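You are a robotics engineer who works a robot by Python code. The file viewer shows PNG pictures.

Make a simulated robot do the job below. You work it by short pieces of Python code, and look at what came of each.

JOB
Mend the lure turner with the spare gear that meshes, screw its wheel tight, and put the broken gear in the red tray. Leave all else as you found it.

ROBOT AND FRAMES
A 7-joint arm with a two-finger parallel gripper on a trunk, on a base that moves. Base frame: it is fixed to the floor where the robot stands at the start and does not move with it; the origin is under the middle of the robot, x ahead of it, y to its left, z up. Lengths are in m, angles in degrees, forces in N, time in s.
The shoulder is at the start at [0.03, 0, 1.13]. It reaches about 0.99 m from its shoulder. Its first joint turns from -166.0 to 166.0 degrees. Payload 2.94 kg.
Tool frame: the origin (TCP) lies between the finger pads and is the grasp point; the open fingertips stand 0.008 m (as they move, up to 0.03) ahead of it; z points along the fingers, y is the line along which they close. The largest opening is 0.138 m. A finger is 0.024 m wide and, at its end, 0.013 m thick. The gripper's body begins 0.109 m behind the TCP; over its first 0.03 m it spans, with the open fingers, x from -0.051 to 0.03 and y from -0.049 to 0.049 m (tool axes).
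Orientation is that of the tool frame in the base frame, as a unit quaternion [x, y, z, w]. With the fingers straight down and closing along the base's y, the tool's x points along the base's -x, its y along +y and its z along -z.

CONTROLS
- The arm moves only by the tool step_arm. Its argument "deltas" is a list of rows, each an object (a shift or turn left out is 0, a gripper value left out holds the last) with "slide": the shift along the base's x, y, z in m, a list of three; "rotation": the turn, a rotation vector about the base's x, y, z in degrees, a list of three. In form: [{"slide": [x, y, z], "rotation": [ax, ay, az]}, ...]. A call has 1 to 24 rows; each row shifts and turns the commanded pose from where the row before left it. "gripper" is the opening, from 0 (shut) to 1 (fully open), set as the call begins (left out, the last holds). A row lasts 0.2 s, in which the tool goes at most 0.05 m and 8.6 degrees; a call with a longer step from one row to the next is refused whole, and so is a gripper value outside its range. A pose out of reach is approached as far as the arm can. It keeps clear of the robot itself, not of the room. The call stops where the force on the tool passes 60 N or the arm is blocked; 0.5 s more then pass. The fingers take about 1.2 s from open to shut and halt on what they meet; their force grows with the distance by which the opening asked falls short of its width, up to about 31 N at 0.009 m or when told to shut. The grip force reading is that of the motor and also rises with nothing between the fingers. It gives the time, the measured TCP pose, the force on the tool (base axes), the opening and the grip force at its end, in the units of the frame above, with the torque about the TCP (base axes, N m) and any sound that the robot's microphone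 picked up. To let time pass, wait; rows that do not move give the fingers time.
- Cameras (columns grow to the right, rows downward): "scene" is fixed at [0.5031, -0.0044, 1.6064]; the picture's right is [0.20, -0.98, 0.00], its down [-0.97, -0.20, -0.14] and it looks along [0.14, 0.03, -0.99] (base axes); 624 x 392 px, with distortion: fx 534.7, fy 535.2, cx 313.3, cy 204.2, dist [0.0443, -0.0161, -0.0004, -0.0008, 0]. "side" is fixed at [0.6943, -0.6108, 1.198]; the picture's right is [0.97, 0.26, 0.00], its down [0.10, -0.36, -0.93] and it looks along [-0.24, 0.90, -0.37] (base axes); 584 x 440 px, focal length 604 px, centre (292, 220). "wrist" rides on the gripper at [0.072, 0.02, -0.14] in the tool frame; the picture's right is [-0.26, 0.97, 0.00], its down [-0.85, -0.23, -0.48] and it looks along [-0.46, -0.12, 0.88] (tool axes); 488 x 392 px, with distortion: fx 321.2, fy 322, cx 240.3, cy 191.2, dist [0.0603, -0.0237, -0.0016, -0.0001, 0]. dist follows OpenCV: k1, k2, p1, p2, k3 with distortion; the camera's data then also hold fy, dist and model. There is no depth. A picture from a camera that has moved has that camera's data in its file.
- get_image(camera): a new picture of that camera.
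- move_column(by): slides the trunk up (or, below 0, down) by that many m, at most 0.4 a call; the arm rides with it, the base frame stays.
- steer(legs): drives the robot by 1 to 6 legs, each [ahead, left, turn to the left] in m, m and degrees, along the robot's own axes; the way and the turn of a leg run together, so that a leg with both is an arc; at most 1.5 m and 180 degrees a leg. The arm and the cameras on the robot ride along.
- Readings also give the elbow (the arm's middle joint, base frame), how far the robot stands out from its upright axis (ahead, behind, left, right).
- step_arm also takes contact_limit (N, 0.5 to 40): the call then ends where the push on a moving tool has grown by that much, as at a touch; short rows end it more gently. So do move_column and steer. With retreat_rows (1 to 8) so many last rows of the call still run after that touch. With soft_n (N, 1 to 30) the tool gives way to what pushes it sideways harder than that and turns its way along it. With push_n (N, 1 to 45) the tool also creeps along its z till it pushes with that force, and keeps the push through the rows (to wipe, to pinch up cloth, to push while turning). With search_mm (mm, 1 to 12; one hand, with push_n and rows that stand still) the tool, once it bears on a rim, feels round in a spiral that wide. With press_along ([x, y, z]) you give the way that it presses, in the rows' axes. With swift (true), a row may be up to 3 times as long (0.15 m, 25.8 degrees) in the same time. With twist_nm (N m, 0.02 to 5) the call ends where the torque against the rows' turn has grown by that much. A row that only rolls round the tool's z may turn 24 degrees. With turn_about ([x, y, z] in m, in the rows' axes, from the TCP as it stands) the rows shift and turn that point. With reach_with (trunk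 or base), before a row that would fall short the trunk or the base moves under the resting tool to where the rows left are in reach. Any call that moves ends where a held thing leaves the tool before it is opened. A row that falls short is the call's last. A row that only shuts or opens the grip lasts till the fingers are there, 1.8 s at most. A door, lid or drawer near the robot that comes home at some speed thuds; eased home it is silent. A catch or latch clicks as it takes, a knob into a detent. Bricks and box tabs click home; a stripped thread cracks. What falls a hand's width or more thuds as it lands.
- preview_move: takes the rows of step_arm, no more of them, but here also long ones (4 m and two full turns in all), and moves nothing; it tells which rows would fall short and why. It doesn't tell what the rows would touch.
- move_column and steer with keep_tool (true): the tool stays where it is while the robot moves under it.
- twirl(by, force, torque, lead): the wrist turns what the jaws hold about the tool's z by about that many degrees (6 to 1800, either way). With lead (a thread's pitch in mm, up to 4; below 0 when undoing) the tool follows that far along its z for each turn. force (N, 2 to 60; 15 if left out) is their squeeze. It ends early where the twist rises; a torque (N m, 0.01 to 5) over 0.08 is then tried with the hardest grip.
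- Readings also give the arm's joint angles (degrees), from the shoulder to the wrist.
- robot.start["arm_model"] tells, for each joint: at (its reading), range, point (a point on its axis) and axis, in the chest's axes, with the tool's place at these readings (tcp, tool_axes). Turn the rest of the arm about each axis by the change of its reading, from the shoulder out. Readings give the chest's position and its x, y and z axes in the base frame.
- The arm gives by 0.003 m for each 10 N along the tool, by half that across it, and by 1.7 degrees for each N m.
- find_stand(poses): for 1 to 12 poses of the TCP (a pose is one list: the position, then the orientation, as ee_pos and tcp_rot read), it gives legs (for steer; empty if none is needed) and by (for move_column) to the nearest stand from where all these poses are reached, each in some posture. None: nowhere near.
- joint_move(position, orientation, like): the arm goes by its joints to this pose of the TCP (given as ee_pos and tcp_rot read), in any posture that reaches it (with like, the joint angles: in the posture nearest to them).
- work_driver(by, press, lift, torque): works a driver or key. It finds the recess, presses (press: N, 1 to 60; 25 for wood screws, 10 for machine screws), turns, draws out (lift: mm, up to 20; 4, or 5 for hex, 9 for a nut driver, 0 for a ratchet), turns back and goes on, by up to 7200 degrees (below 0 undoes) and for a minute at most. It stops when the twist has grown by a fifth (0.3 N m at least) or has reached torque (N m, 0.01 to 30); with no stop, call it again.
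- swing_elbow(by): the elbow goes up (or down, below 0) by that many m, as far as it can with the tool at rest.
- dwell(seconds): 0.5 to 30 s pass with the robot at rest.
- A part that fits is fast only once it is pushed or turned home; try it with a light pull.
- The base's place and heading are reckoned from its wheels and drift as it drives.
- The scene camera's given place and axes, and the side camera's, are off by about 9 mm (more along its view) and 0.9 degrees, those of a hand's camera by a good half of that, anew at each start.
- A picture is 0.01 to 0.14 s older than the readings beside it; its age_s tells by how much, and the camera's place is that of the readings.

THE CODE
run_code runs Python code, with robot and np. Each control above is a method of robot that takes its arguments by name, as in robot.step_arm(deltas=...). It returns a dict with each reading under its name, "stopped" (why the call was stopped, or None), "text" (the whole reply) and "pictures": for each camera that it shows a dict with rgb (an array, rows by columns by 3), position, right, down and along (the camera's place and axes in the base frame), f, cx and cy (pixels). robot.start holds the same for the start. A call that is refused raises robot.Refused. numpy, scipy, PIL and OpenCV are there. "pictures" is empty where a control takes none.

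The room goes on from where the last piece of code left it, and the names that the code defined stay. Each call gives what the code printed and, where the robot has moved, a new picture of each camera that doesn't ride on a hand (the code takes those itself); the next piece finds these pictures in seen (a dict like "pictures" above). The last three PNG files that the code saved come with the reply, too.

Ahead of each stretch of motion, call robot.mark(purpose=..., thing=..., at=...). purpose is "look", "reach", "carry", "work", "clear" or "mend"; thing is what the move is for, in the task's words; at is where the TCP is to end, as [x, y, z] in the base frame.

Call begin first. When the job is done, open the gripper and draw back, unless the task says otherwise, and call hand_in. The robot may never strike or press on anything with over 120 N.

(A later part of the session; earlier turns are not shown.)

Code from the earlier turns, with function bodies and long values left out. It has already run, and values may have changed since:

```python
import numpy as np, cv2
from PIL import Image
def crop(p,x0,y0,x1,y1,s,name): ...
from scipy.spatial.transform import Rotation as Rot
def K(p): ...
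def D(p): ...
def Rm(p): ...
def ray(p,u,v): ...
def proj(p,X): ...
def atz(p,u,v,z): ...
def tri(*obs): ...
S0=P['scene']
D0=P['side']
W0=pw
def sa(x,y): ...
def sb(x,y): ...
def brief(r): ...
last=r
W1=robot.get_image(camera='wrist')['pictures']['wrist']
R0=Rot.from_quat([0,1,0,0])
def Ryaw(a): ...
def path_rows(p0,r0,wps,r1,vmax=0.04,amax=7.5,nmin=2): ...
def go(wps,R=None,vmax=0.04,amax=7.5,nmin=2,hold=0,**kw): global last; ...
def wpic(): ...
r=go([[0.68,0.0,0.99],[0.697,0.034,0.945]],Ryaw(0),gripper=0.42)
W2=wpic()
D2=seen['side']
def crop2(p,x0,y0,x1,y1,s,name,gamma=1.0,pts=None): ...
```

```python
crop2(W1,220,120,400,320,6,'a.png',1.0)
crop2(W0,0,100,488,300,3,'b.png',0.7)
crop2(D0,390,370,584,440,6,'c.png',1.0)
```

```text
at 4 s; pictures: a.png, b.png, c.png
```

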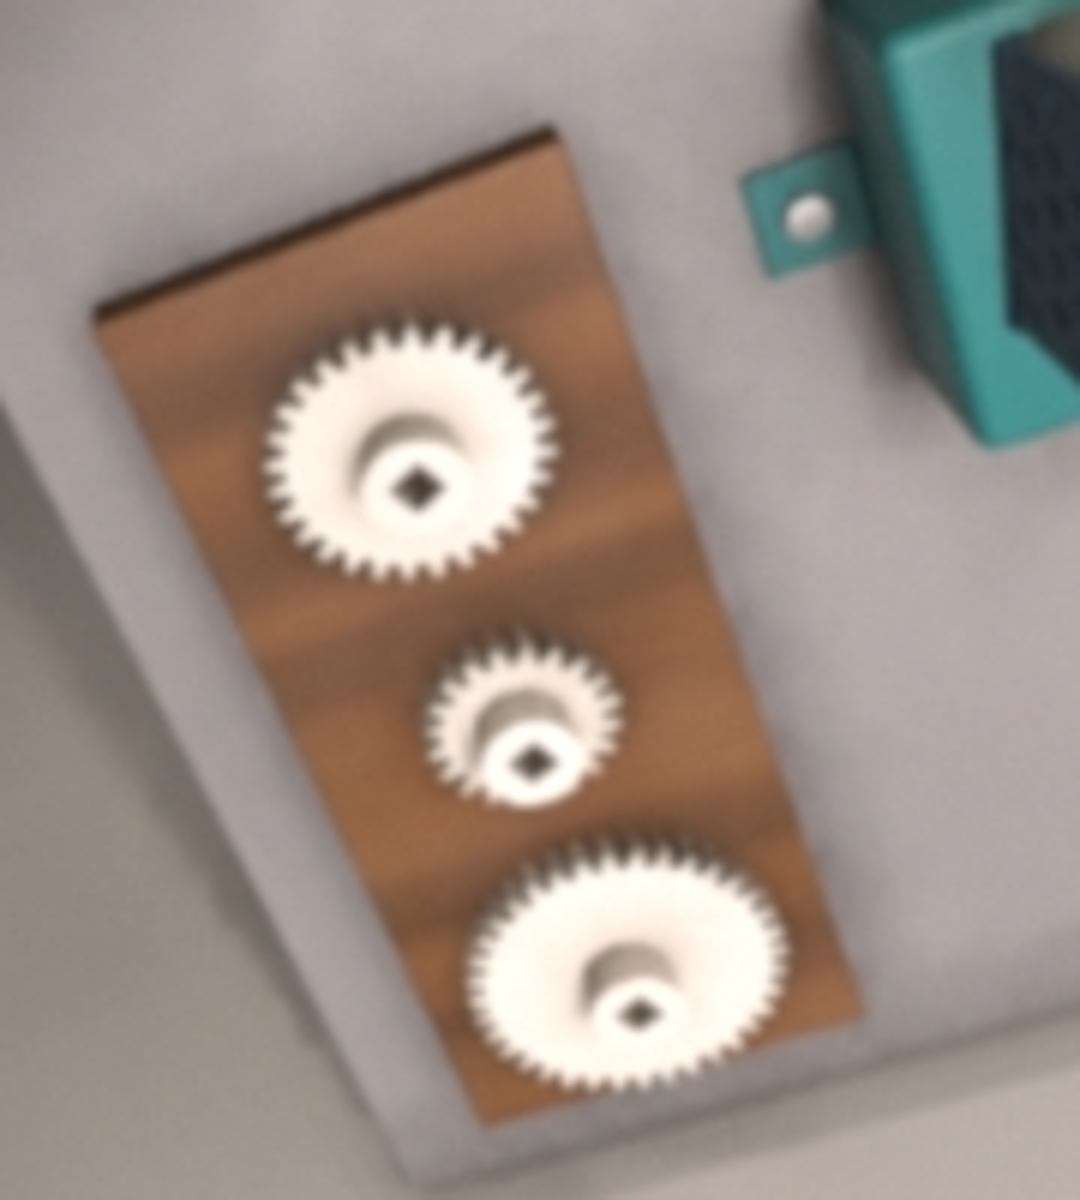

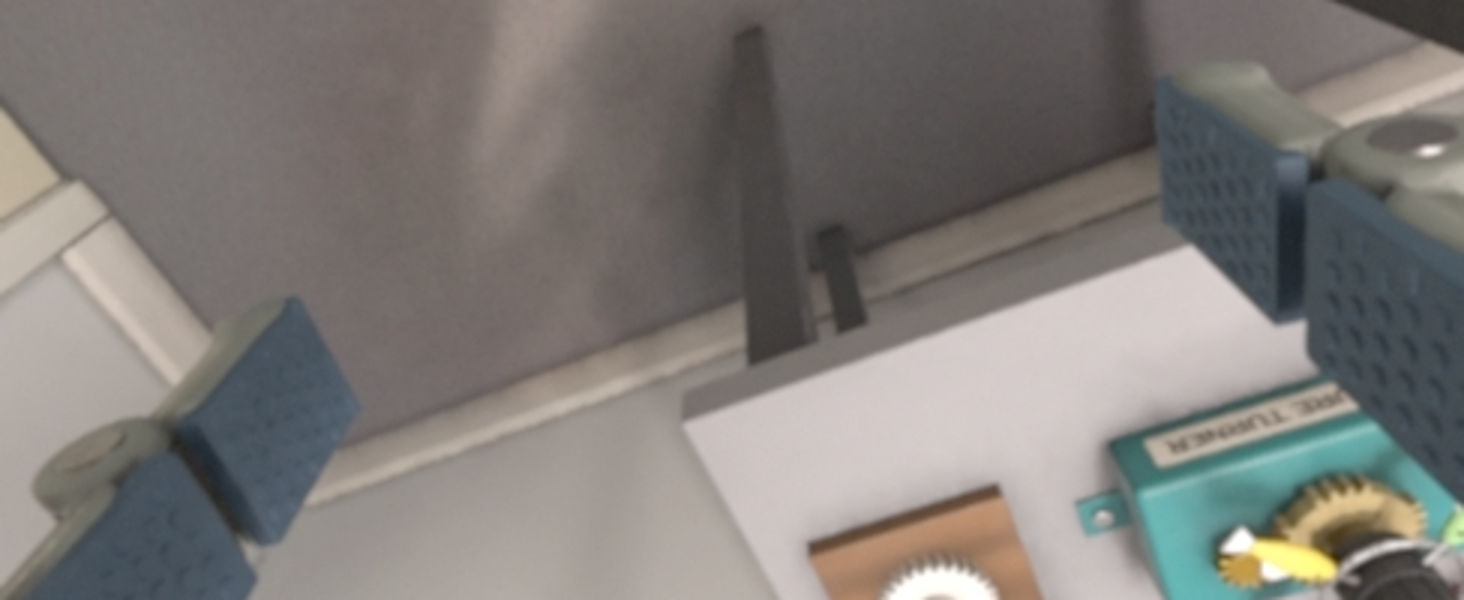

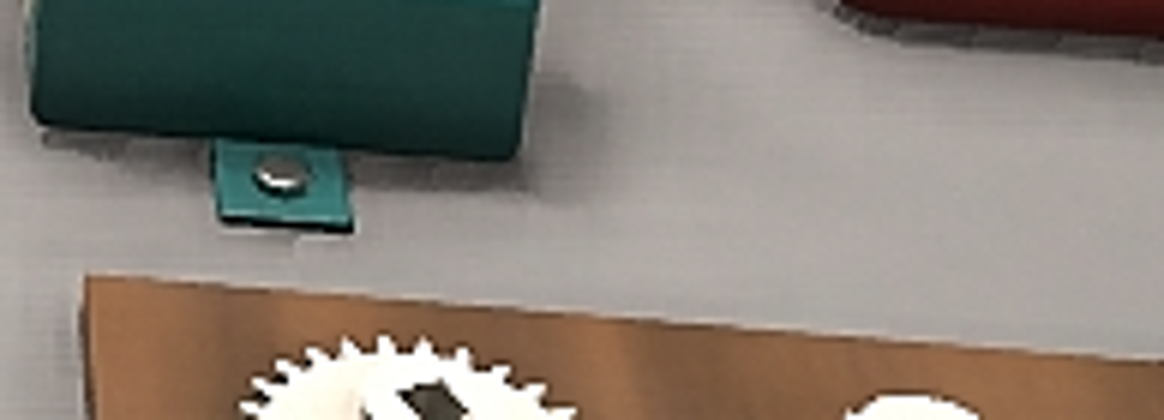

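```python
from scipy.optimize import least_squares
def px(x0,y0,s): return lambda x,y:(x0+(x+.5)/s-.5,y0+(y+.5)/s-.5)
W0['ee']=np.array(robot.start['ee_pos']);W0['q']=np.array(robot.start['tcp_rot'])
views={'S':('scene',S0),'D':('side',D0),'W0':('wrist',W0),'W1':('wrist',W1),'W2':('wrist',W2)}
obs=[]
def add(v,f,d,sig=0.5):
    for k,xy in d.items(): obs.append((v,k,np.array(f(*xy)),sig))
add('S',px(265,90,10),dict(scL=(87,622),scR=(1061,667),pin=(778,573),knob=(502,460),eO=(325,334),eGf=(681,332),eGn=(326,681),eY=(684,680)),.35)
add('S',px(400,120,16),dict(hM=(521,437)),.35)
add('S',px(240,10,5),dict(hS=(966,449),hL=(972,203),bNL=(782,856),bNR=(1107,865),bFL=(808,94),bFR=(1118,101)))
add('D',px(380,265,9),dict(knob=(512,130),eGn=(283,175),eO=(663,193),eY=(328,365),eGf=(740,379),pin=(513,655)))
add('D',px(390,370,6),dict(scR=(282,174),bNL=(87,276),hM=(436,403)))
add('W2',px(140,0,5),dict(scL=(937,310),eGn=(696,331),eY=(347,514),eGf=(515,826),pin=(355,640),knob=(612,652)))
add('W2',px(10,100,5),dict(hM=(396,438),bNL=(510,66),bNR=(68,270),bFL=(1075,965),hL=(805,985)))
add('W1',px(220,120,6),dict(scR=(811,216),hM=(418,488),hS=(533,762),hL=(638,1014),bNL=(560,140),bNR=(96,325),bFL=(868,1015),bFR=(485,1130)))
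add('W0',px(250,210,5),dict(scR=(588,315),hM=(322,497),hS=(395,656),hL=(464,805),bNL=(417,277),bNR=(100,377),bFL=(620,790),bFR=(345,853)),.6)
# finger points: (view, tool pose source, x, y, zname, pixel)
fobs=[]
def addf(v,ee,q,f,lst,sig=0.8):
    for x,y,zn,xy in lst: fobs.append((v,np.array(ee),Rot.from_quat(q),x,y,zn,np.array(f(*xy)),sig))
h=0.0581/2
addf('W2',W2['ee'],W2['q'],px(10,100,5),[(1,-h,'z58',(860,317)),(-1,-h,'z58',(932,495))])
addf('W2',W2['ee'],W2['q'],px(140,0,5),[(1,h,'z58',(752,680))])
addf('D',W2['ee'],W2['q'],px(380,180,7),[(1,-h-0.011,'z58',(376,625)),(-1,-h-0.011,'z58',(538,645))],1.2)
h=0.069
addf('W0',W0['ee'],W0['q'],px(0,100,3),[(1,-h,'z138',(298,296)),(-1,-h,'z138',(360,406)),(1,h,'z138',(1157,82)),(-1,h,'z138',(1163,218))])
def corr(p,d):
    # d: 3 shifts and 3 turns in camera axes
    R=Rm(p);U,_,Vt=np.linalg.svd(R);R=U@Vt
    q=dict(p);q['position']=np.array(p['position'])+R.T@d[:3]
    R2=Rot.from_rotvec(d[3:]).as_matrix().T@R
    q['right'],q['down'],q['along']=R2;return q
def solve(verbose=True):
    global CAL,PT,ZT,VW
    names=sorted({o[1] for o in obs});zn=sorted({o[5] for o in fobs})
    wv=[k for k,v in views.items() if v[0]=='wrist']
    X0=[]
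    for n in names:
        oo=[(views[o[0]][1],*o[2]) for o in obs if o[1]==n]
        X0.append(tri(*oo)[0] if len(oo)>1 else atz(*oo[0],0.82))
    x0=np.r_[np.zeros(18),np.zeros(6*len(wv)),0.012,[0.02]*len(zn),np.ravel(X0)]
    def unpack(x):
        cal={'scene':x[:6],'side':x[6:12],'wrist':x[12:18]};i=18
        vw={}
        for k,(c,p) in views.items():
            q=corr(p,cal[c])
            if c=='wrist': q=corr(q,x[18+6*wv.index(k):24+6*wv.index(k)])
            vw[k]=q
        i=18+6*len(wv);hw=x[i];z=dict(zip(zn,x[i+1:i+1+len(zn)]));Pp=dict(zip(names,x[i+1+len(zn):].reshape(-1,3)))
        return cal,vw,hw,z,Pp
    def res(x,detail=False):
        cal,vw,hw,z,Pp=unpack(x);r=[];det=[]
        for v,k,uv,s in obs:
            e=proj(vw[v],Pp[k])[0]-uv;r+=list(e/s);det.append((v,k,e))
        for v,ee,R,fx,fy,zz,uv,s in fobs:
            e=proj(vw[v],ee+R.apply([fx*hw,fy,z[zz]]))[0]-uv;r+=list(e/s);det.append((v,zz,e))
        if detail: return det
        for c,(a,b) in {'scene':(.006,.6),'side':(.006,.6),'wrist':(.0035,.35)}.items():
            r+=list(cal[c][:3]/np.array([a,a,a*1.5]))+list(cal[c][3:]/np.radians(b))
        for i,k in enumerate(wv):
            d=x[18+6*i:24+6*i];a,b=(.003,.25) if k=='W0' else (.0006,.1)
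            r+=list(d[:3]/a)+list(d[3:]/np.radians(b))
        r.append((hw-0.012)/0.001)
        if 'z138' in z: r.append((z['z138']-0.008)/0.001)
        return np.array(r)
    s=least_squares(res,x0,loss='soft_l1',x_scale=0.01)
    CAL,VW,hw,ZT,PT=unpack(s.x)
    if verbose:
        print('cost',s.cost,'hw',hw,ZT)
        for c in CAL: print(c,CAL[c][:3],np.degrees(CAL[c][3:]))
        for k in PT: print(k,PT[k])
        for v,k,e in res(s.x,True):
            if np.linalg.norm(e)>1: print('  big',v,k,e)
solve()
```

```text
cost 21.471187058001448 hw 0.011432332901737882 {'z138': np.float64(0.00772991828518491), 'z58': np.float64(0.027616307357704588)}
scene [-0.0041  0.0033  0.0069] [ 0.1249 -1.0534  0.8641]
side [-0.0029 -0.0017  0.0038] [ 0.3985  0.0953 -0.1184]
wrist [ 0.0004 -0.0021  0.0074] [-0.0805  0.1246  0.0204]
bFL [ 0.9175 -0.0464  0.7806]
bFR [ 0.9342 -0.1442  0.7791]
bNL [ 0.673  -0.0813  0.7789]
bNR [ 0.6875 -0.1793  0.7792]
eGf [0.7224 0.0296 0.855 ]
eGn [0.6625 0.0696 0.8561]
eO [0.7126 0.0799 0.855 ]
eY [0.6723 0.0197 0.8552]
hL [ 0.8832 -0.1015  0.7996]
hM [ 0.7293 -0.1238  0.8001]
hS [ 0.8037 -0.1128  0.7996]
knob [0.6932 0.0499 0.8767]
pin [0.6982 0.0098 0.8225]
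scL [0.6841 0.1174 0.7679]
scR [ 0.7046 -0.0359  0.7733]
  big D knob [ 1.112 -0.095]
  big W2 bFL [0.1839 1.7283]
  big W2 hL [-0.2485 -1.2085]
  big W0 bNL [ 0.965  -0.2647]
  big W2 z58 [-1.0876 -0.1257]
  big D z58 [-1.5031 -0.4839]
at 4 s; pictures: none, as the robot has not moved
```

```python
robot.mark(purpose='reach',thing='wheel of the lure turner',at=[0.6932,0.05,0.891])
r=go([[0.6932,0.05,0.925],[0.6932,0.05,0.908]],Ryaw(0),vmax=0.02,gripper=0.36)
W3=wpic();D3=robot.get_image(camera='side')['pictures']['side']
def cw(p): return corr(p,CAL['wrist'])
def cs(p): return corr(p,CAL['side'])
def circ(c,r,n=36): 
    t=np.linspace(0,2*np.pi,n,endpoint=False);return np.c_[c[0]+r*np.cos(t),c[1]+r*np.sin(t),np.full(n,c[2])]
crop2(W3,130,20,380,270,4,'a.png',0.7,pts=np.r_[proj(cw(W3),circ(PT['knob'],0.0143)),proj(cw(W3),[PT[k] for k in('eGf','eGn','eO','eY','pin','scL')])])
crop2(D3,380,220,510,360,7,'b.png',0.7)
```

```text
stopped None | time_s 4.9 | ee_pos [0.6943, 0.0505, 0.9094] | tcp_rot [-0.003, 1.0, -0.001, -0.002] | ft_force [0.3, -0.1, -0.5] | ft_torque [0.01, -0.03, 0.0] | gripper_width 0.0497 | finger_force 0.1 | joint angles [-1.2, 31.7, 6.3, 106.6, -5.1, 42.1, 9.9] |
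at 5 s; pictures: scene, side, a.png, b.png
```

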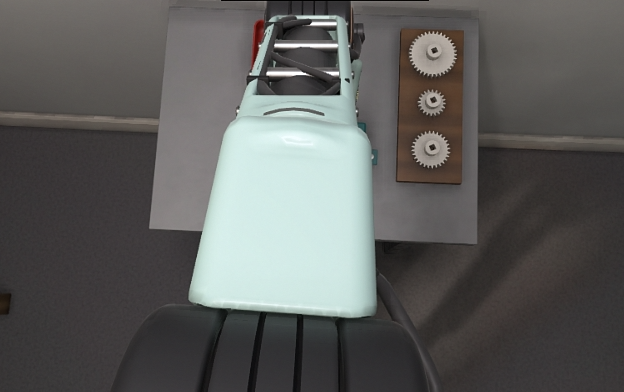

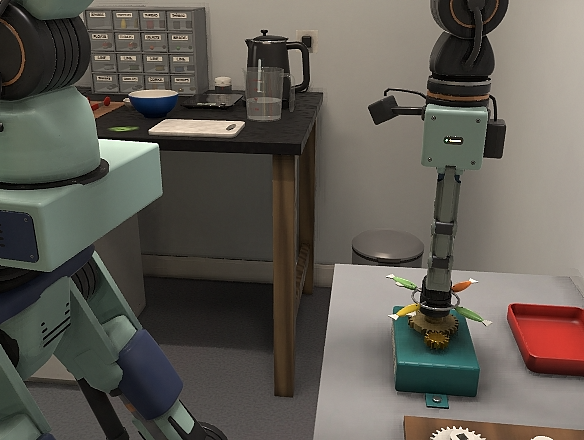

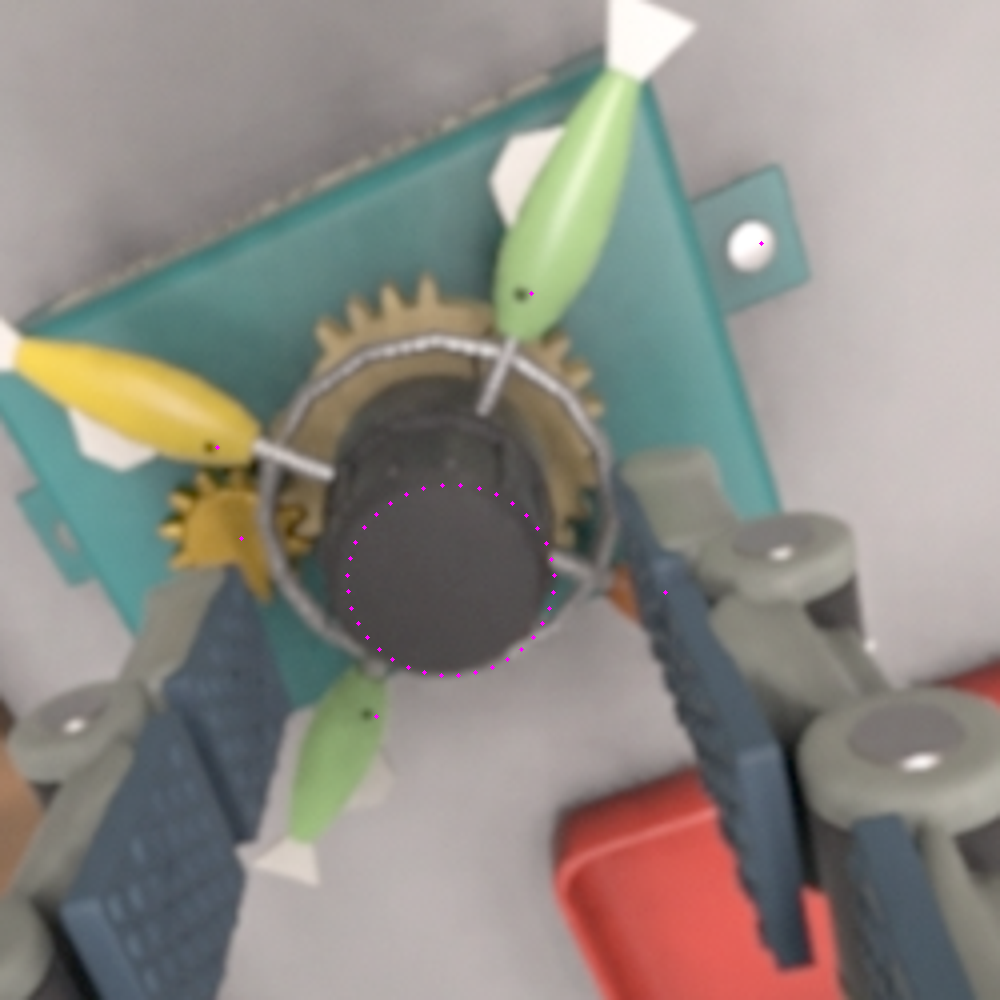

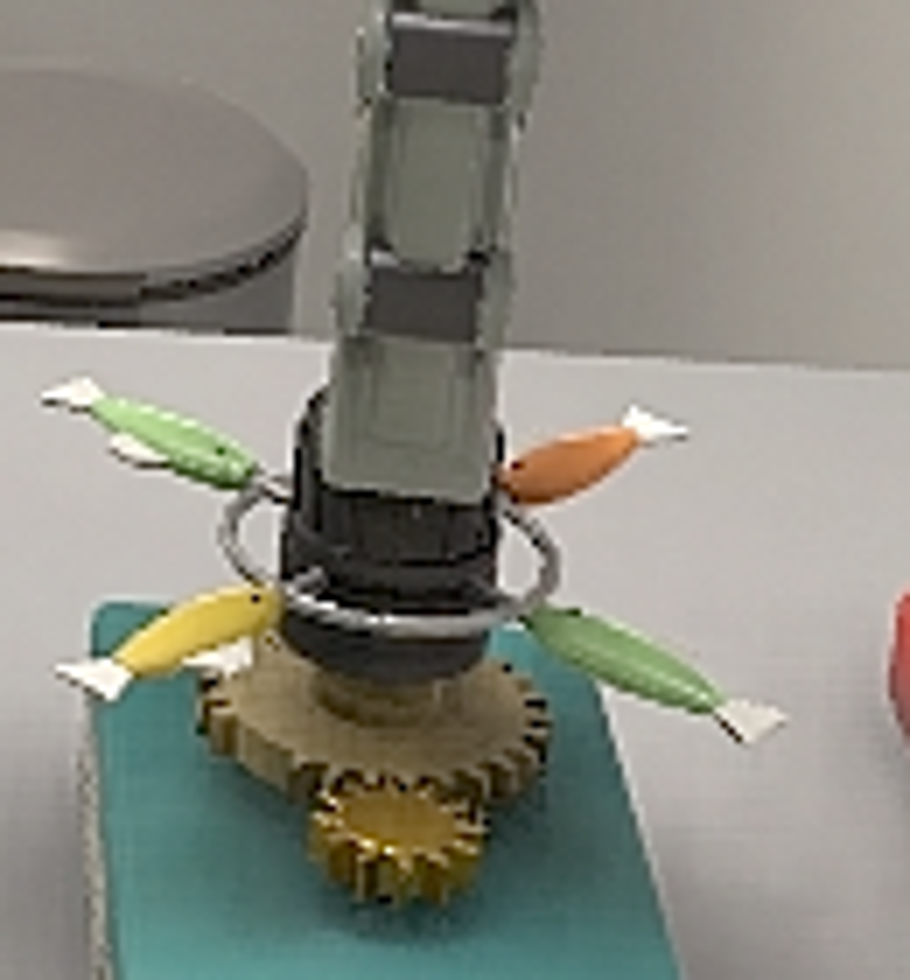

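```python
views['W3']=('wrist',W3)
add('W3',px(130,20,4),dict(scL=(750,246),eGn=(521,294),eY=(210,447),eGf=(367,714),knob=(445,580)))
h=0.0497/2
addf('W3',W3['ee'],W3['q'],px(130,20,4),[(1,-h,'z50',(240,570)),(-1,-h,'z50',(292,713)),(1,h,'z50',(612,470))])
addf('D',W3['ee'],W3['q'],px(380,220,7),[(1,-h-0.011,'z50',(323,482)),(-1,-h-0.011,'z50',(487,503))],1.2)
import inspect
def solve(verbose=True):
    # per-view unknown: error of the TCP reading (world shift, world turn)
    global CAL,PT,ZT,VW,POSE
    names=sorted({o[1] for o in obs});zn=sorted({o[5] for o in fobs})
    wv=[k for k,v in views.items() if v[0]=='wrist']
    X0=[]
    for n in names:
        if n in PT: X0.append(PT[n]);continue
        oo=[(views[o[0]][1],*o[2]) for o in obs if o[1]==n]
        X0.append(tri(*oo)[0] if len(oo)>1 else atz(*oo[0],0.82))
    x0=np.r_[np.zeros(18),np.zeros(6*len(wv)),0.012,[0.02]*len(zn),np.ravel(X0)]
    def unpack(x):
        cal={'scene':x[:6],'side':x[6:12],'wrist':x[12:18]}
        vw={};pose={}
        for k,(c,p) in views.items():
            q=corr(p,cal[c])
            if c=='wrist':
                d=x[18+6*wv.index(k):24+6*wv.index(k)];dR=Rot.from_rotvec(d[3:])
                q['position']=p['ee']+d[:3]+dR.apply(q['position']-p['ee'])
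                for a in('right','down','along'): q[a]=dR.apply(q[a])
                pose[k]=(p['ee']+d[:3],dR*Rot.from_quat(p['q']))
            vw[k]=q
        i=18+6*len(wv);hw=x[i];z=dict(zip(zn,x[i+1:i+1+len(zn)]));Pp=dict(zip(names,x[i+1+len(zn):].reshape(-1,3)))
        return cal,vw,hw,z,Pp,pose
    def res(x,detail=False):
        cal,vw,hw,z,Pp,pose=unpack(x);r=[];det=[]
        for v,k,uv,s in obs:
            e=proj(vw[v],Pp[k])[0]-uv;r+=list(e/s);det.append((v,k,e))
        for v,ee,R,fx,fy,zz,uv,s in fobs:
            k=[k for k in wv if np.allclose(views[k][1]['ee'],ee)][0];e_,R_=pose[k]
            e=proj(vw[v],e_+R_.apply([fx*hw,fy,z[zz]]))[0]-uv;r+=list(e/s);det.append((v,zz,e))
        if detail: return det
        for c,(a,b) in {'scene':(.006,.6),'side':(.006,.6),'wrist':(.0035,.35)}.items():
            r+=list(cal[c][:3]/np.array([a,a,a*1.5]))+list(cal[c][3:]/np.radians(b))
        for i,k in enumerate(wv):
            d=x[18+6*i:24+6*i];a,b=(.003,.25) if k=='W0' else (.0008,.2)
            r+=list(d[:3]/a)+list(d[3:]/np.radians(b))
        r.append((hw-0.012)/0.001)
        if 'z138' in z: r.append((z['z138']-0.008)/0.001)
        return np.array(r)
    s=least_squares(res,x0,loss='soft_l1',x_scale=0.01)
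    CAL,VW,hw,ZT,PT,POSE=unpack(s.x)
    if verbose:
        print('cost',s.cost,'hw',hw,ZT)
        for c in CAL: print(c,CAL[c][:3],np.degrees(CAL[c][3:]))
        for k in PT: print(k,PT[k])
        for k in POSE: print(k,POSE[k][0],(POSE[k][1]*R0.inv()).as_rotvec(degrees=True))
        for v,k,e in res(s.x,True):
            if np.linalg.norm(e)>1: print('  big',v,k,e)
solve()
print(np.mean([PT[k] for k in('eGf','eGn','eO','eY')],0))
```

```text
cost 40.85628381919997 hw 0.01154814509503009 {'z138': np.float64(0.007678833292136312), 'z50': np.float64(0.03169363006677538), 'z58': np.float64(0.02854447117417969)}
scene [-0.0071  0.0042  0.0093] [ 0.1132 -0.7799  0.8769]
side [-0.0025 -0.0014  0.0064] [ 0.27    0.0575 -0.0089]
wrist [ 0.0005 -0.0035  0.0077] [-0.1506 -0.02   -0.0285]
bFL [ 0.9162 -0.0475  0.7801]
bFR [ 0.9328 -0.1452  0.7789]
bNL [ 0.6721 -0.0823  0.778 ]
bNR [ 0.6865 -0.1802  0.7787]
eGf [0.7216 0.0287 0.8534]
eGn [0.6618 0.0688 0.8542]
eO [0.7119 0.079  0.8531]
eY [0.6716 0.0189 0.8536]
hL [ 0.882  -0.1025  0.7992]
hM [ 0.7284 -0.1247  0.7994]
hS [ 0.8026 -0.1138  0.7992]
knob [0.6925 0.0494 0.8746]
pin [0.6975 0.0089 0.8211]
scL [0.6827 0.1155 0.77  ]
scR [ 0.7037 -0.0369  0.7723]
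W0 [ 0.4044 -0.1484  1.0034] [-0.1182  0.0223  0.0582]
W1 [ 0.5952 -0.1492  1.0038] [-0.0318 -0.1957 -0.0933]
W2 [0.6982 0.0337 0.942 ] [-0.1468  0.1857 -0.2819]
W3 [0.6944 0.051  0.9099] [0.0448 0.2327 0.3444]
  big D knob [1.0668 0.0141]
  big W2 bFL [0.1549 1.7433]
  big W2 hL [-0.2725 -1.176 ]
  big W2 z58 [-1.1709 -0.0201]
  big D z58 [-1.3074 -0.4709]
  big W0 z138 [-1.2939 -0.1324]
  big W0 z138 [-1.2165  0.0698]
  big W0 z138 [-0.9253 -0.9001]
  big W3 z50 [ 4.8644 -0.173 ]
  big W3 z50 [ 5.0305 -0.2795]
  big W3 z50 [1.649 1.858]
  big D z50 [2.1476 0.2556]
[0.6917 0.0489 0.8536]
at 5 s; pictures: none, as the robot has not moved
```

```python
W3b=wpic();print(W3b['position'],W3['position'],W3b['age_s'],W3['age_s'])
def toolpts(p,pts): return p['ee']+Rot.from_quat(p['q']).apply(pts)
h=0.0497/2
fp=[[sx*0.012,sy*h,z] for sx in(1,-1) for sy in(1,-1) for z in(0.029,0.008)]
crop2(W3b,130,100,380,300,5,'a.png',0.6,pts=proj(cw(W3b),toolpts(W3b,fp)))
h=0.0581/2
fp=[[sx*0.012,sy*h,z] for sx in(1,-1) for sy in(1,-1) for z in(0.028,0.007)]
crop2(W2,130,100,380,300,5,'b.png',0.6,pts=proj(cw(W2),toolpts(W2,fp)))
```

```text
[0.6214 0.0676 1.0476] [0.6214 0.0676 1.0476] 0.108 0.108
at 5 s; pictures: a.png, b.png
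```

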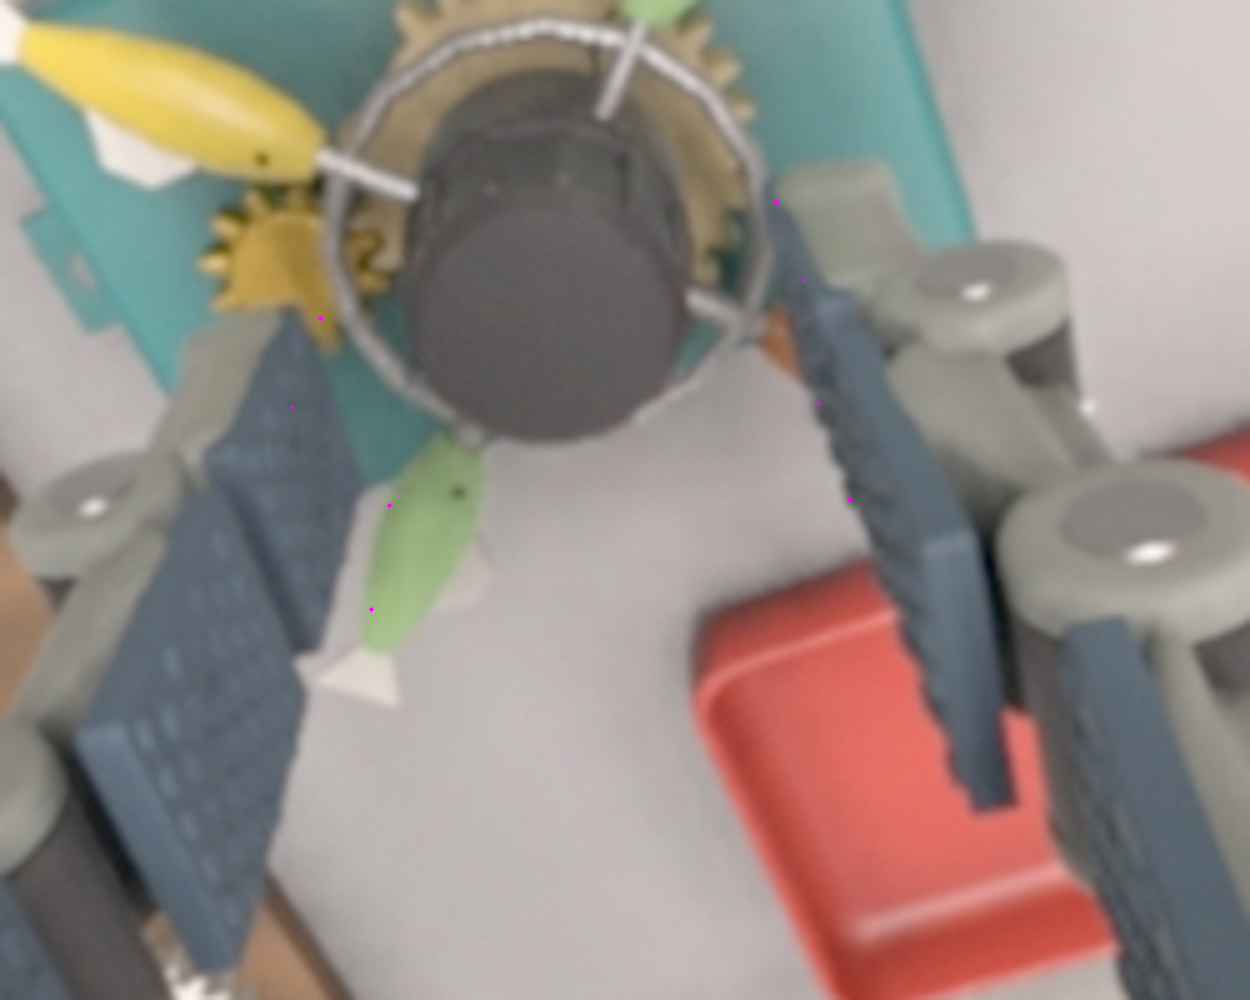

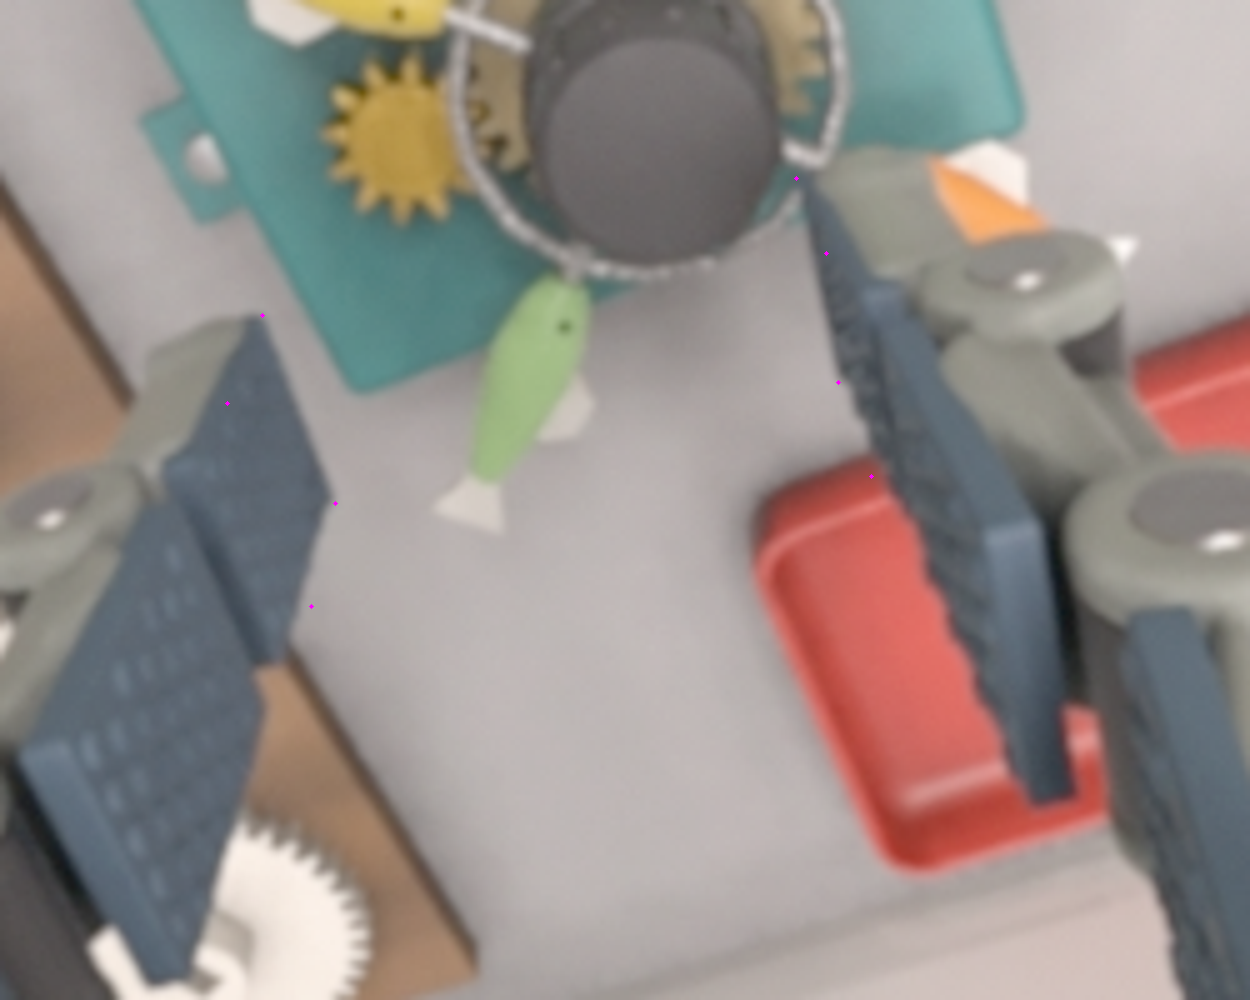

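```python
g=robot.get_image(camera='wrist');print(g['text'],g['taken'])
for n,p in dict(W0=W0,W1=W1,W2=W2,W3=W3).items():
    Rt=Rot.from_quat(p['q']);print(n,Rt.inv().apply(p['position']-p['ee']),Rt.inv().apply(p['right']),Rt.inv().apply(p['along']))
r=robot.dwell(seconds=0.5);print(r['text'])
p=robot.get_image(camera='wrist')['pictures']['wrist'];Rt=Rot.from_quat(r['tcp_rot']);print(p['position'],Rt.inv().apply(p['position']-r['ee_pos']),Rt.inv().apply(p['right']),Rt.inv().apply(p['along']))
```

```text
taken 
W0 [ 0.0704  0.0193 -0.1393] [-0.2631  0.9648  0.    ] [-0.4592 -0.1254  0.8795]
W1 [ 0.0705  0.0197 -0.1386] [-0.2633  0.9647  0.0019] [-0.4551 -0.126   0.8815]
W2 [ 0.0711  0.0189 -0.1392] [-0.2629  0.9649  0.    ] [-0.4591 -0.1251  0.8796]
W3 [ 0.0733  0.0173 -0.1379] [-0.2622  0.9649 -0.0003] [-0.461  -0.125   0.8785]
time_s: 5.4
ee_pos: [0.6942, 0.0504, 0.9095]
tcp_rot: [-0.002, 1.0, -0.001, -0.002]
ft_force: [0.4, -0.7, 1.1]
mean force: [-0.06, 0.09, 0.15]
ft_torque: [0.03, -0.01, -0.02]
gripper_width: 0.0497
finger_force: 0.1
joint angles: [-1.2, 31.7, 6.3, 106.6, -5.0, 42.1, 9.9]
elbow: [0.4362, 0.0067, 1.4176]
trunk travel left (down, up): [-0.35, 0.104]
robot x, y, heading: [0.1904, -0.001, -0.1]
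stands out: [0.555, 0.283, 0.283, 0.283]
chest position: [0.1899, -0.0008, 1.1301]
chest axes: [[1.0, -0.003, 0.0], [0.003, 1.0, 0.0], [0.0, 0.0, 1.0]]
[0.6214 0.0676 1.0477] [ 0.0733  0.0172 -0.1379] [-0.2605  0.9655 -0.0007] [-0.4615 -0.1239  0.8784]
at 5 s; pictures: scene, side
```

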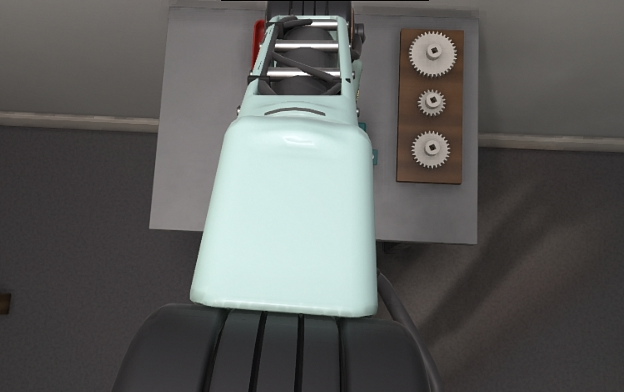

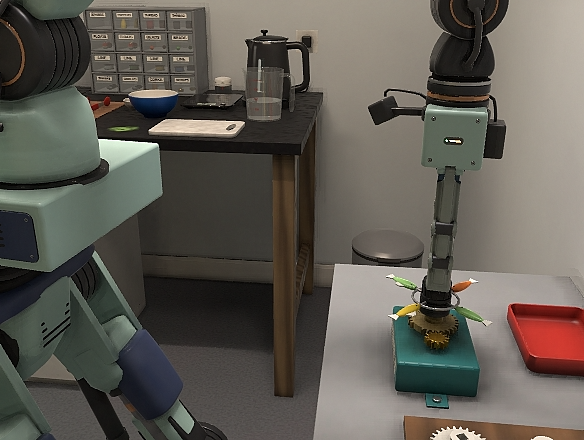

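```python
MT=np.array([0.072,0.0197,-0.14]);MR=np.array([[-0.2631,0.9648,0],[-0.8485,-0.2314,-0.476],[-0.4592,-0.1254,0.8795]])
def settool(p):
    Rt=Rot.from_matrix(Rm(p).T@MR)
    p['q']=Rt.as_quat();p['ee']=np.array(p['position'])-Rt.apply(MT);return p
old={k:views[k][1]['ee'].copy() for k in('W0','W1','W2','W3')}
for k in old:
    settool(views[k][1]);print(k,old[k],views[k][1]['ee'],(Rot.from_quat(views[k][1]['q'])*R0.inv()).as_rotvec(degrees=True))
nf=[]
for v,ee,R,fx,fy,zz,uv,s in fobs:
    k=[k for k in old if np.allclose(old[k],ee)][0];nf.append((v,views[k][1]['ee'],R,fx,fy,zz,uv,s))
fobs=nf
def wpic(): return settool(robot.get_image(camera='wrist')['pictures']['wrist'])
solve()
print(np.mean([PT[k] for k in('eGf','eGn','eO','eY')],0))
```

```text
W0 [ 0.4065 -0.1477  1.0027] [ 0.4081 -0.1481  1.002 ] [ 0. -0.  0.]
W1 [ 0.5944 -0.1492  1.0036] [ 0.5953 -0.1493  1.0019] [-0.0395  0.1511 -0.121 ]
W2 [0.6987 0.0343 0.9429] [0.6996 0.0336 0.9421] [-0.1067  0.129  -0.2188]
W3 [0.6943 0.0505 0.9094] [0.6932 0.0481 0.9075] [-0.1227  0.1191  0.3971]
cost 26.603855908136627 hw 0.011470797018124264 {'z138': np.float64(0.007673083115337355), 'z50': np.float64(0.026854778425083204), 'z58': np.float64(0.027301450776668488)}
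scene [-0.0059  0.0029  0.0123] [ 0.0966 -0.8028  0.8362]
side [-0.0019 -0.001   0.0073] [ 0.3381  0.0642 -0.0844]
wrist [-0.0004 -0.0022  0.0086] [-0.0621  0.107  -0.0572]
bFL [ 0.9156 -0.0475  0.7815]
bFR [ 0.9323 -0.1448  0.7801]
bNL [ 0.6728 -0.0824  0.7792]
bNR [ 0.6873 -0.1799  0.7797]
eGf [0.7219 0.0281 0.8546]
eGn [0.6625 0.0678 0.8557]
eO [0.7122 0.0781 0.8545]
eY [0.6723 0.0184 0.8548]
hL [ 0.8818 -0.1023  0.8002]
hM [ 0.7289 -0.1246  0.8005]
hS [ 0.8027 -0.1137  0.8002]
knob [0.6929 0.0486 0.8759]
pin [0.698  0.0084 0.8224]
scL [0.6829 0.1142 0.7729]
scR [ 0.7043 -0.0372  0.7736]
W0 [ 0.4068 -0.1487  1.003 ] [-0.1116 -0.0021  0.0507]
W1 [ 0.5964 -0.1492  1.0021] [-0.0307  0.0464 -0.0951]
W2 [0.6988 0.033  0.9415] [-0.1834  0.1989 -0.3003]
W3 [0.6933 0.0483 0.9078] [0.0635 0.1317 0.4102]
  big D knob [1.0745 0.0168]
  big W2 bFL [0.1363 1.8907]
  big W2 hL [-0.2878 -1.0602]
  big D z58 [-1.159 -0.143]
  big W3 z50 [-1.433  0.88 ]
  big D z50 [-1.317  -0.8045]
[0.6922 0.0481 0.8549]
at 5 s; pictures: none, as the robot has not moved
```

```python
def step(d,rot=(0,0,0),n=2,hold=0,**kw):
    global last
    t=np.linspace(0,1,n+1);f=np.diff(0.5*t+0.5*(3*t**2-2*t**3))
    rows=[{'slide':[float(x*a) for x in d],'rotation':[float(x*a) for x in rot]} for a in f]+[{'slide':[0,0,0]}]*hold
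    last=robot.step_arm(deltas=rows,**kw);brief(last)
    for l in last['text'].split('\n'):
        if not l.startswith(('time_s','ee_pos','tcp_rot','ft_','gripper_w','finger_f','joint','elbow','trunk','robot x','stands','chest')): print('  >',l)
    return last
step([-0.0007,0,-0.0172],n=3,gripper=0.29)
D4=robot.get_image(camera='side')['pictures']['side']
crop2(D4,380,220,510,360,7,'a.png',0.7)
robot.mark(purpose='work',thing='wheel of the lure turner',at=[0.6925,0.0484,0.893])
r=robot.twirl(by=-360,force=20,torque=0.6,lead=-1.5);print(r['text']);last=r
W5=wpic();D5=robot.get_image(camera='side')['pictures']['side']
crop2(D5,380,220,510,360,7,'b.png',0.7);crop2(W5,0,0,488,392,2,'c.png',0.8)
```

```text
stopped None | time_s 6.5 | ee_pos [0.6931, 0.0486, 0.8917] | tcp_rot [-0.003, 1.0, -0.001, -0.002] | ft_force [-0.4, -0.1, -0.7] | ft_torque [0.0, -0.01, -0.01] | gripper_width 0.04 | finger_force 0.0 | joint angles [-1.5, 33.5, 6.0, 107.0, -5.3, 39.9, 10.2] | 
time_s: 28.9
ee_pos: [0.693, 0.0474, 0.8925]
tcp_rot: [1.0, 0.002, 0.0, 0.001]
ft_force: [-0.9, 0.3, -0.4]
mean force: [0.01, 0.07, -0.24]
ft_torque: [0.01, 0.01, 0.02]
gripper_width: 0.0478
finger_force: 0.0
joint angles: [28.8, 42.6, 46.1, 107.2, -41.0, 48.3, -141.7]
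elbow: [0.4619, -0.1053, 1.3807]
trunk travel left (down, up): [-0.35, 0.104]
robot x, y, heading: [0.1904, -0.001, -0.1]
stands out: [0.599, 0.283, 0.283, 0.283]
chest position: [0.1899, -0.0008, 1.1301]
chest axes: [[1.0, -0.003, 0.0], [0.003, 1.0, 0.0], [0.0, 0.0, 1.0]]
fingers rolled: -360.0
strokes: 3
at 29 s; pictures: scene, side, a.png, b.png, c.png
```

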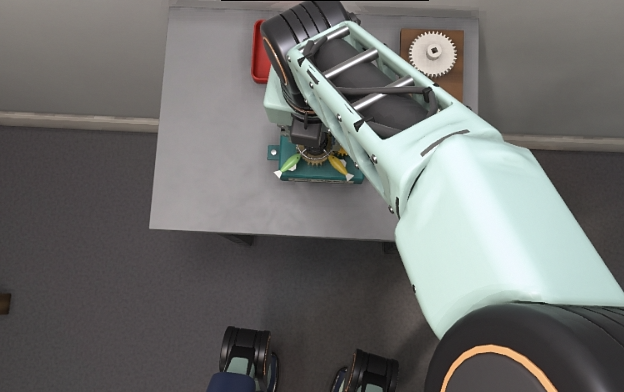

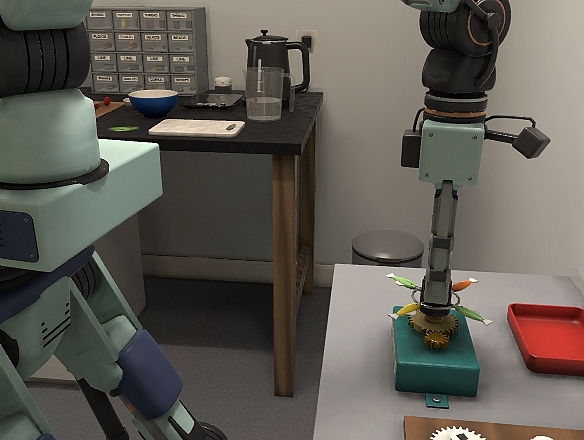

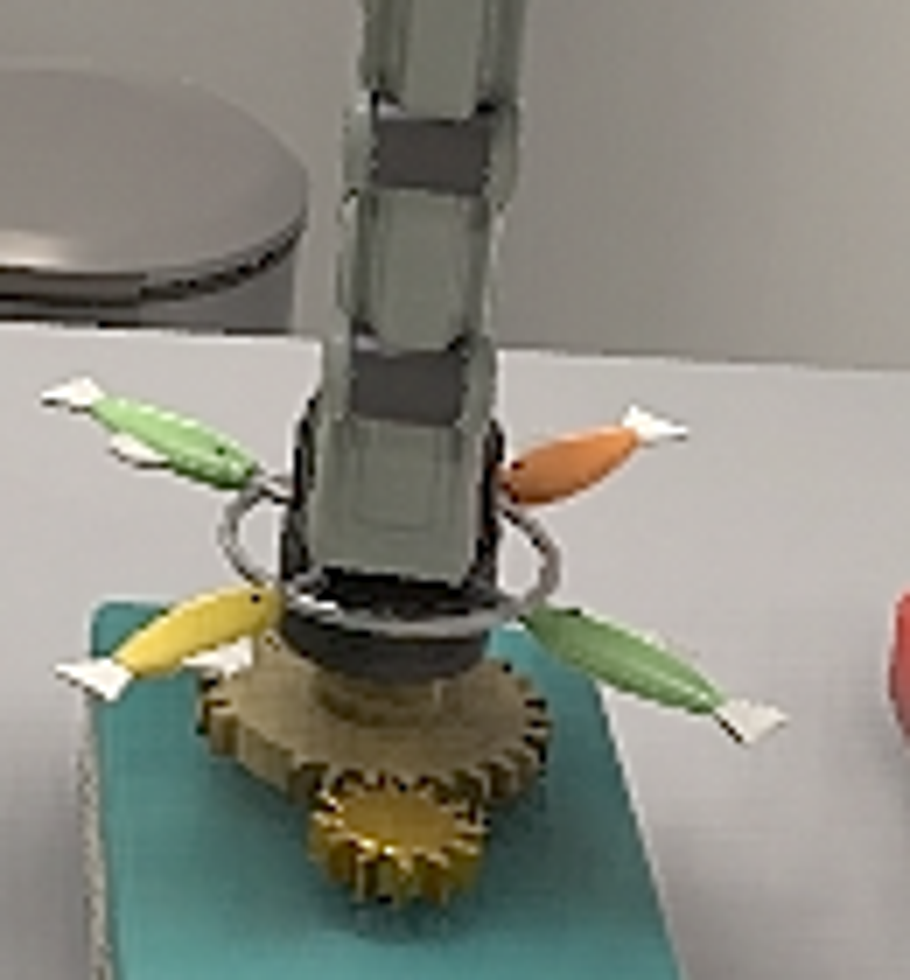

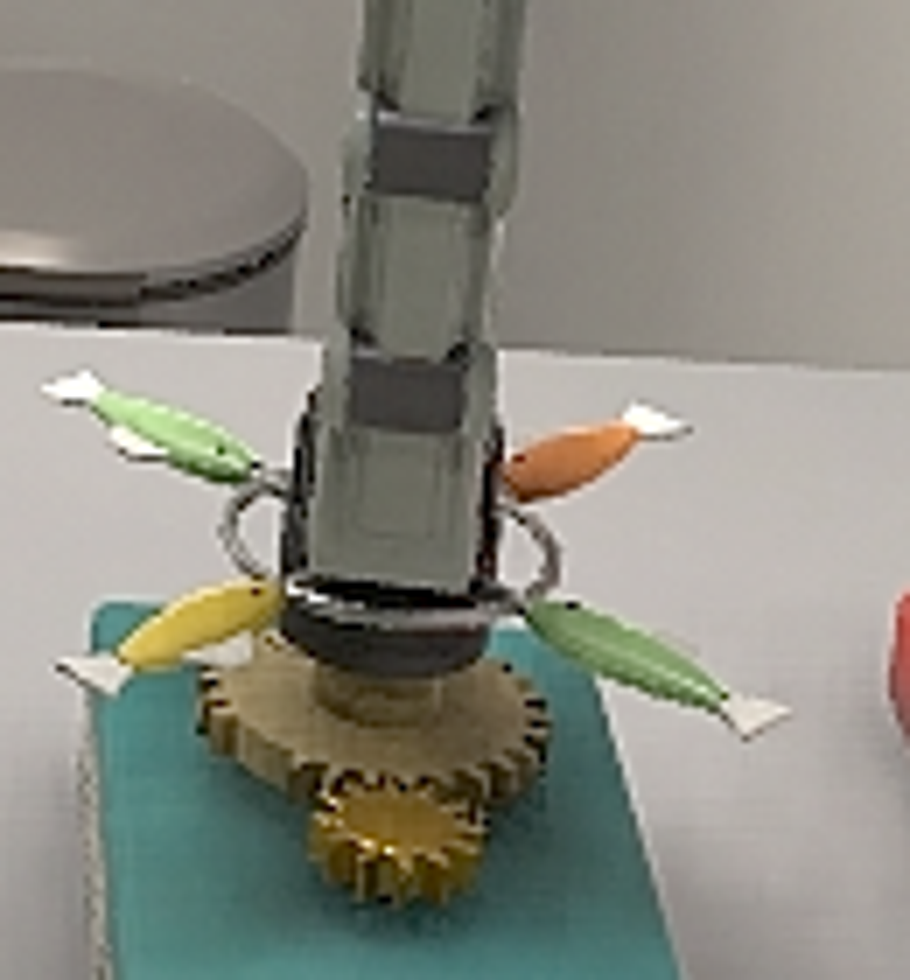

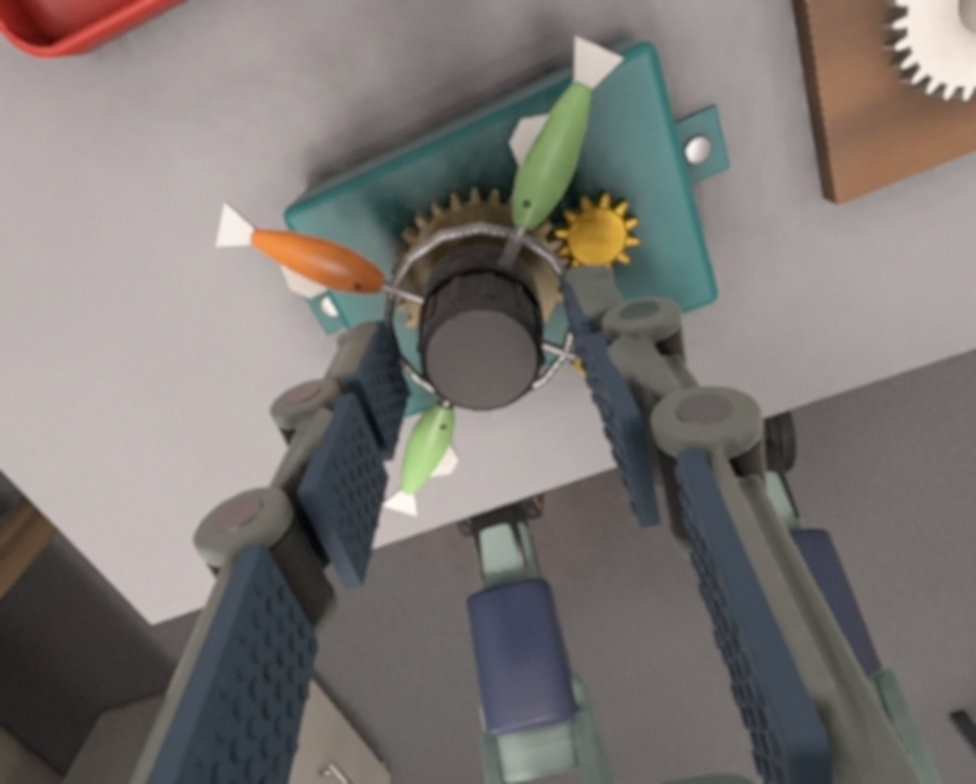

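```python
def shift(a,b,box):
    x0,y0,x1,y1=box
    A=cv2.cvtColor(a['rgb'],cv2.COLOR_RGB2LAB)[y0:y1,x0:x1].astype(np.float32);B=cv2.cvtColor(b['rgb'],cv2.COLOR_RGB2LAB)[y0:y1,x0:x1].astype(np.float32)
    def c(I):
        w=np.hypot(I[...,1]-128,I[...,2]-128);w=np.clip(w-12,0,None);yy,xx=np.indices(w.shape);return np.array([(w*xx).sum(),(w*yy).sum()])/w.sum()
    return c(B)-c(A)
print(shift(D4,D5,(388,272,420,294)),shift(D4,D5,(450,275,480,296)), proj(cs(D4),[[0.69,0.08,0.855],[0.69,0.08,0.856]]))
r=robot.twirl(by=-1800,force=20,torque=0.6,lead=-1.25);print(r['text']);last=r
W6=wpic();D6=robot.get_image(camera='side')['pictures']['side']
crop2(D6,380,220,510,360,7,'b.png',0.7);crop2(W6,0,0,488,392,2,'c.png',0.8)
```

```text
[ 0.1123 -0.7542] [-0.0834 -0.7372] [[434.5834 282.7216]
 [434.655  281.9921]]
time_s: 94.6
ee_pos: [0.6933, 0.0486, 0.8968]
tcp_rot: [0.966, 0.26, 0.002, -0.007]
ft_force: [-0.4, 0.6, 0.5]
mean force: [0.13, 0.05, -0.07]
ft_torque: [0.02, -0.01, 0.02]
gripper_width: 0.0478
finger_force: 0.1
joint angles: [34.2, 46.2, 53.7, 107.2, -46.8, 51.7, -167.8]
elbow: [0.462, -0.1332, 1.3653]
trunk travel left (down, up): [-0.35, 0.104]
robot x, y, heading: [0.1904, -0.001, -0.1]
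stands out: [0.596, 0.283, 0.283, 0.283]
chest position: [0.1899, -0.0008, 1.1303]
chest axes: [[1.0, -0.003, 0.0], [0.003, 1.0, 0.0], [0.0, 0.0, 1.0]]
fingers rolled: -930.0
strokes: 6
at 95 s; pictures: scene, side, b.png, c.png
```

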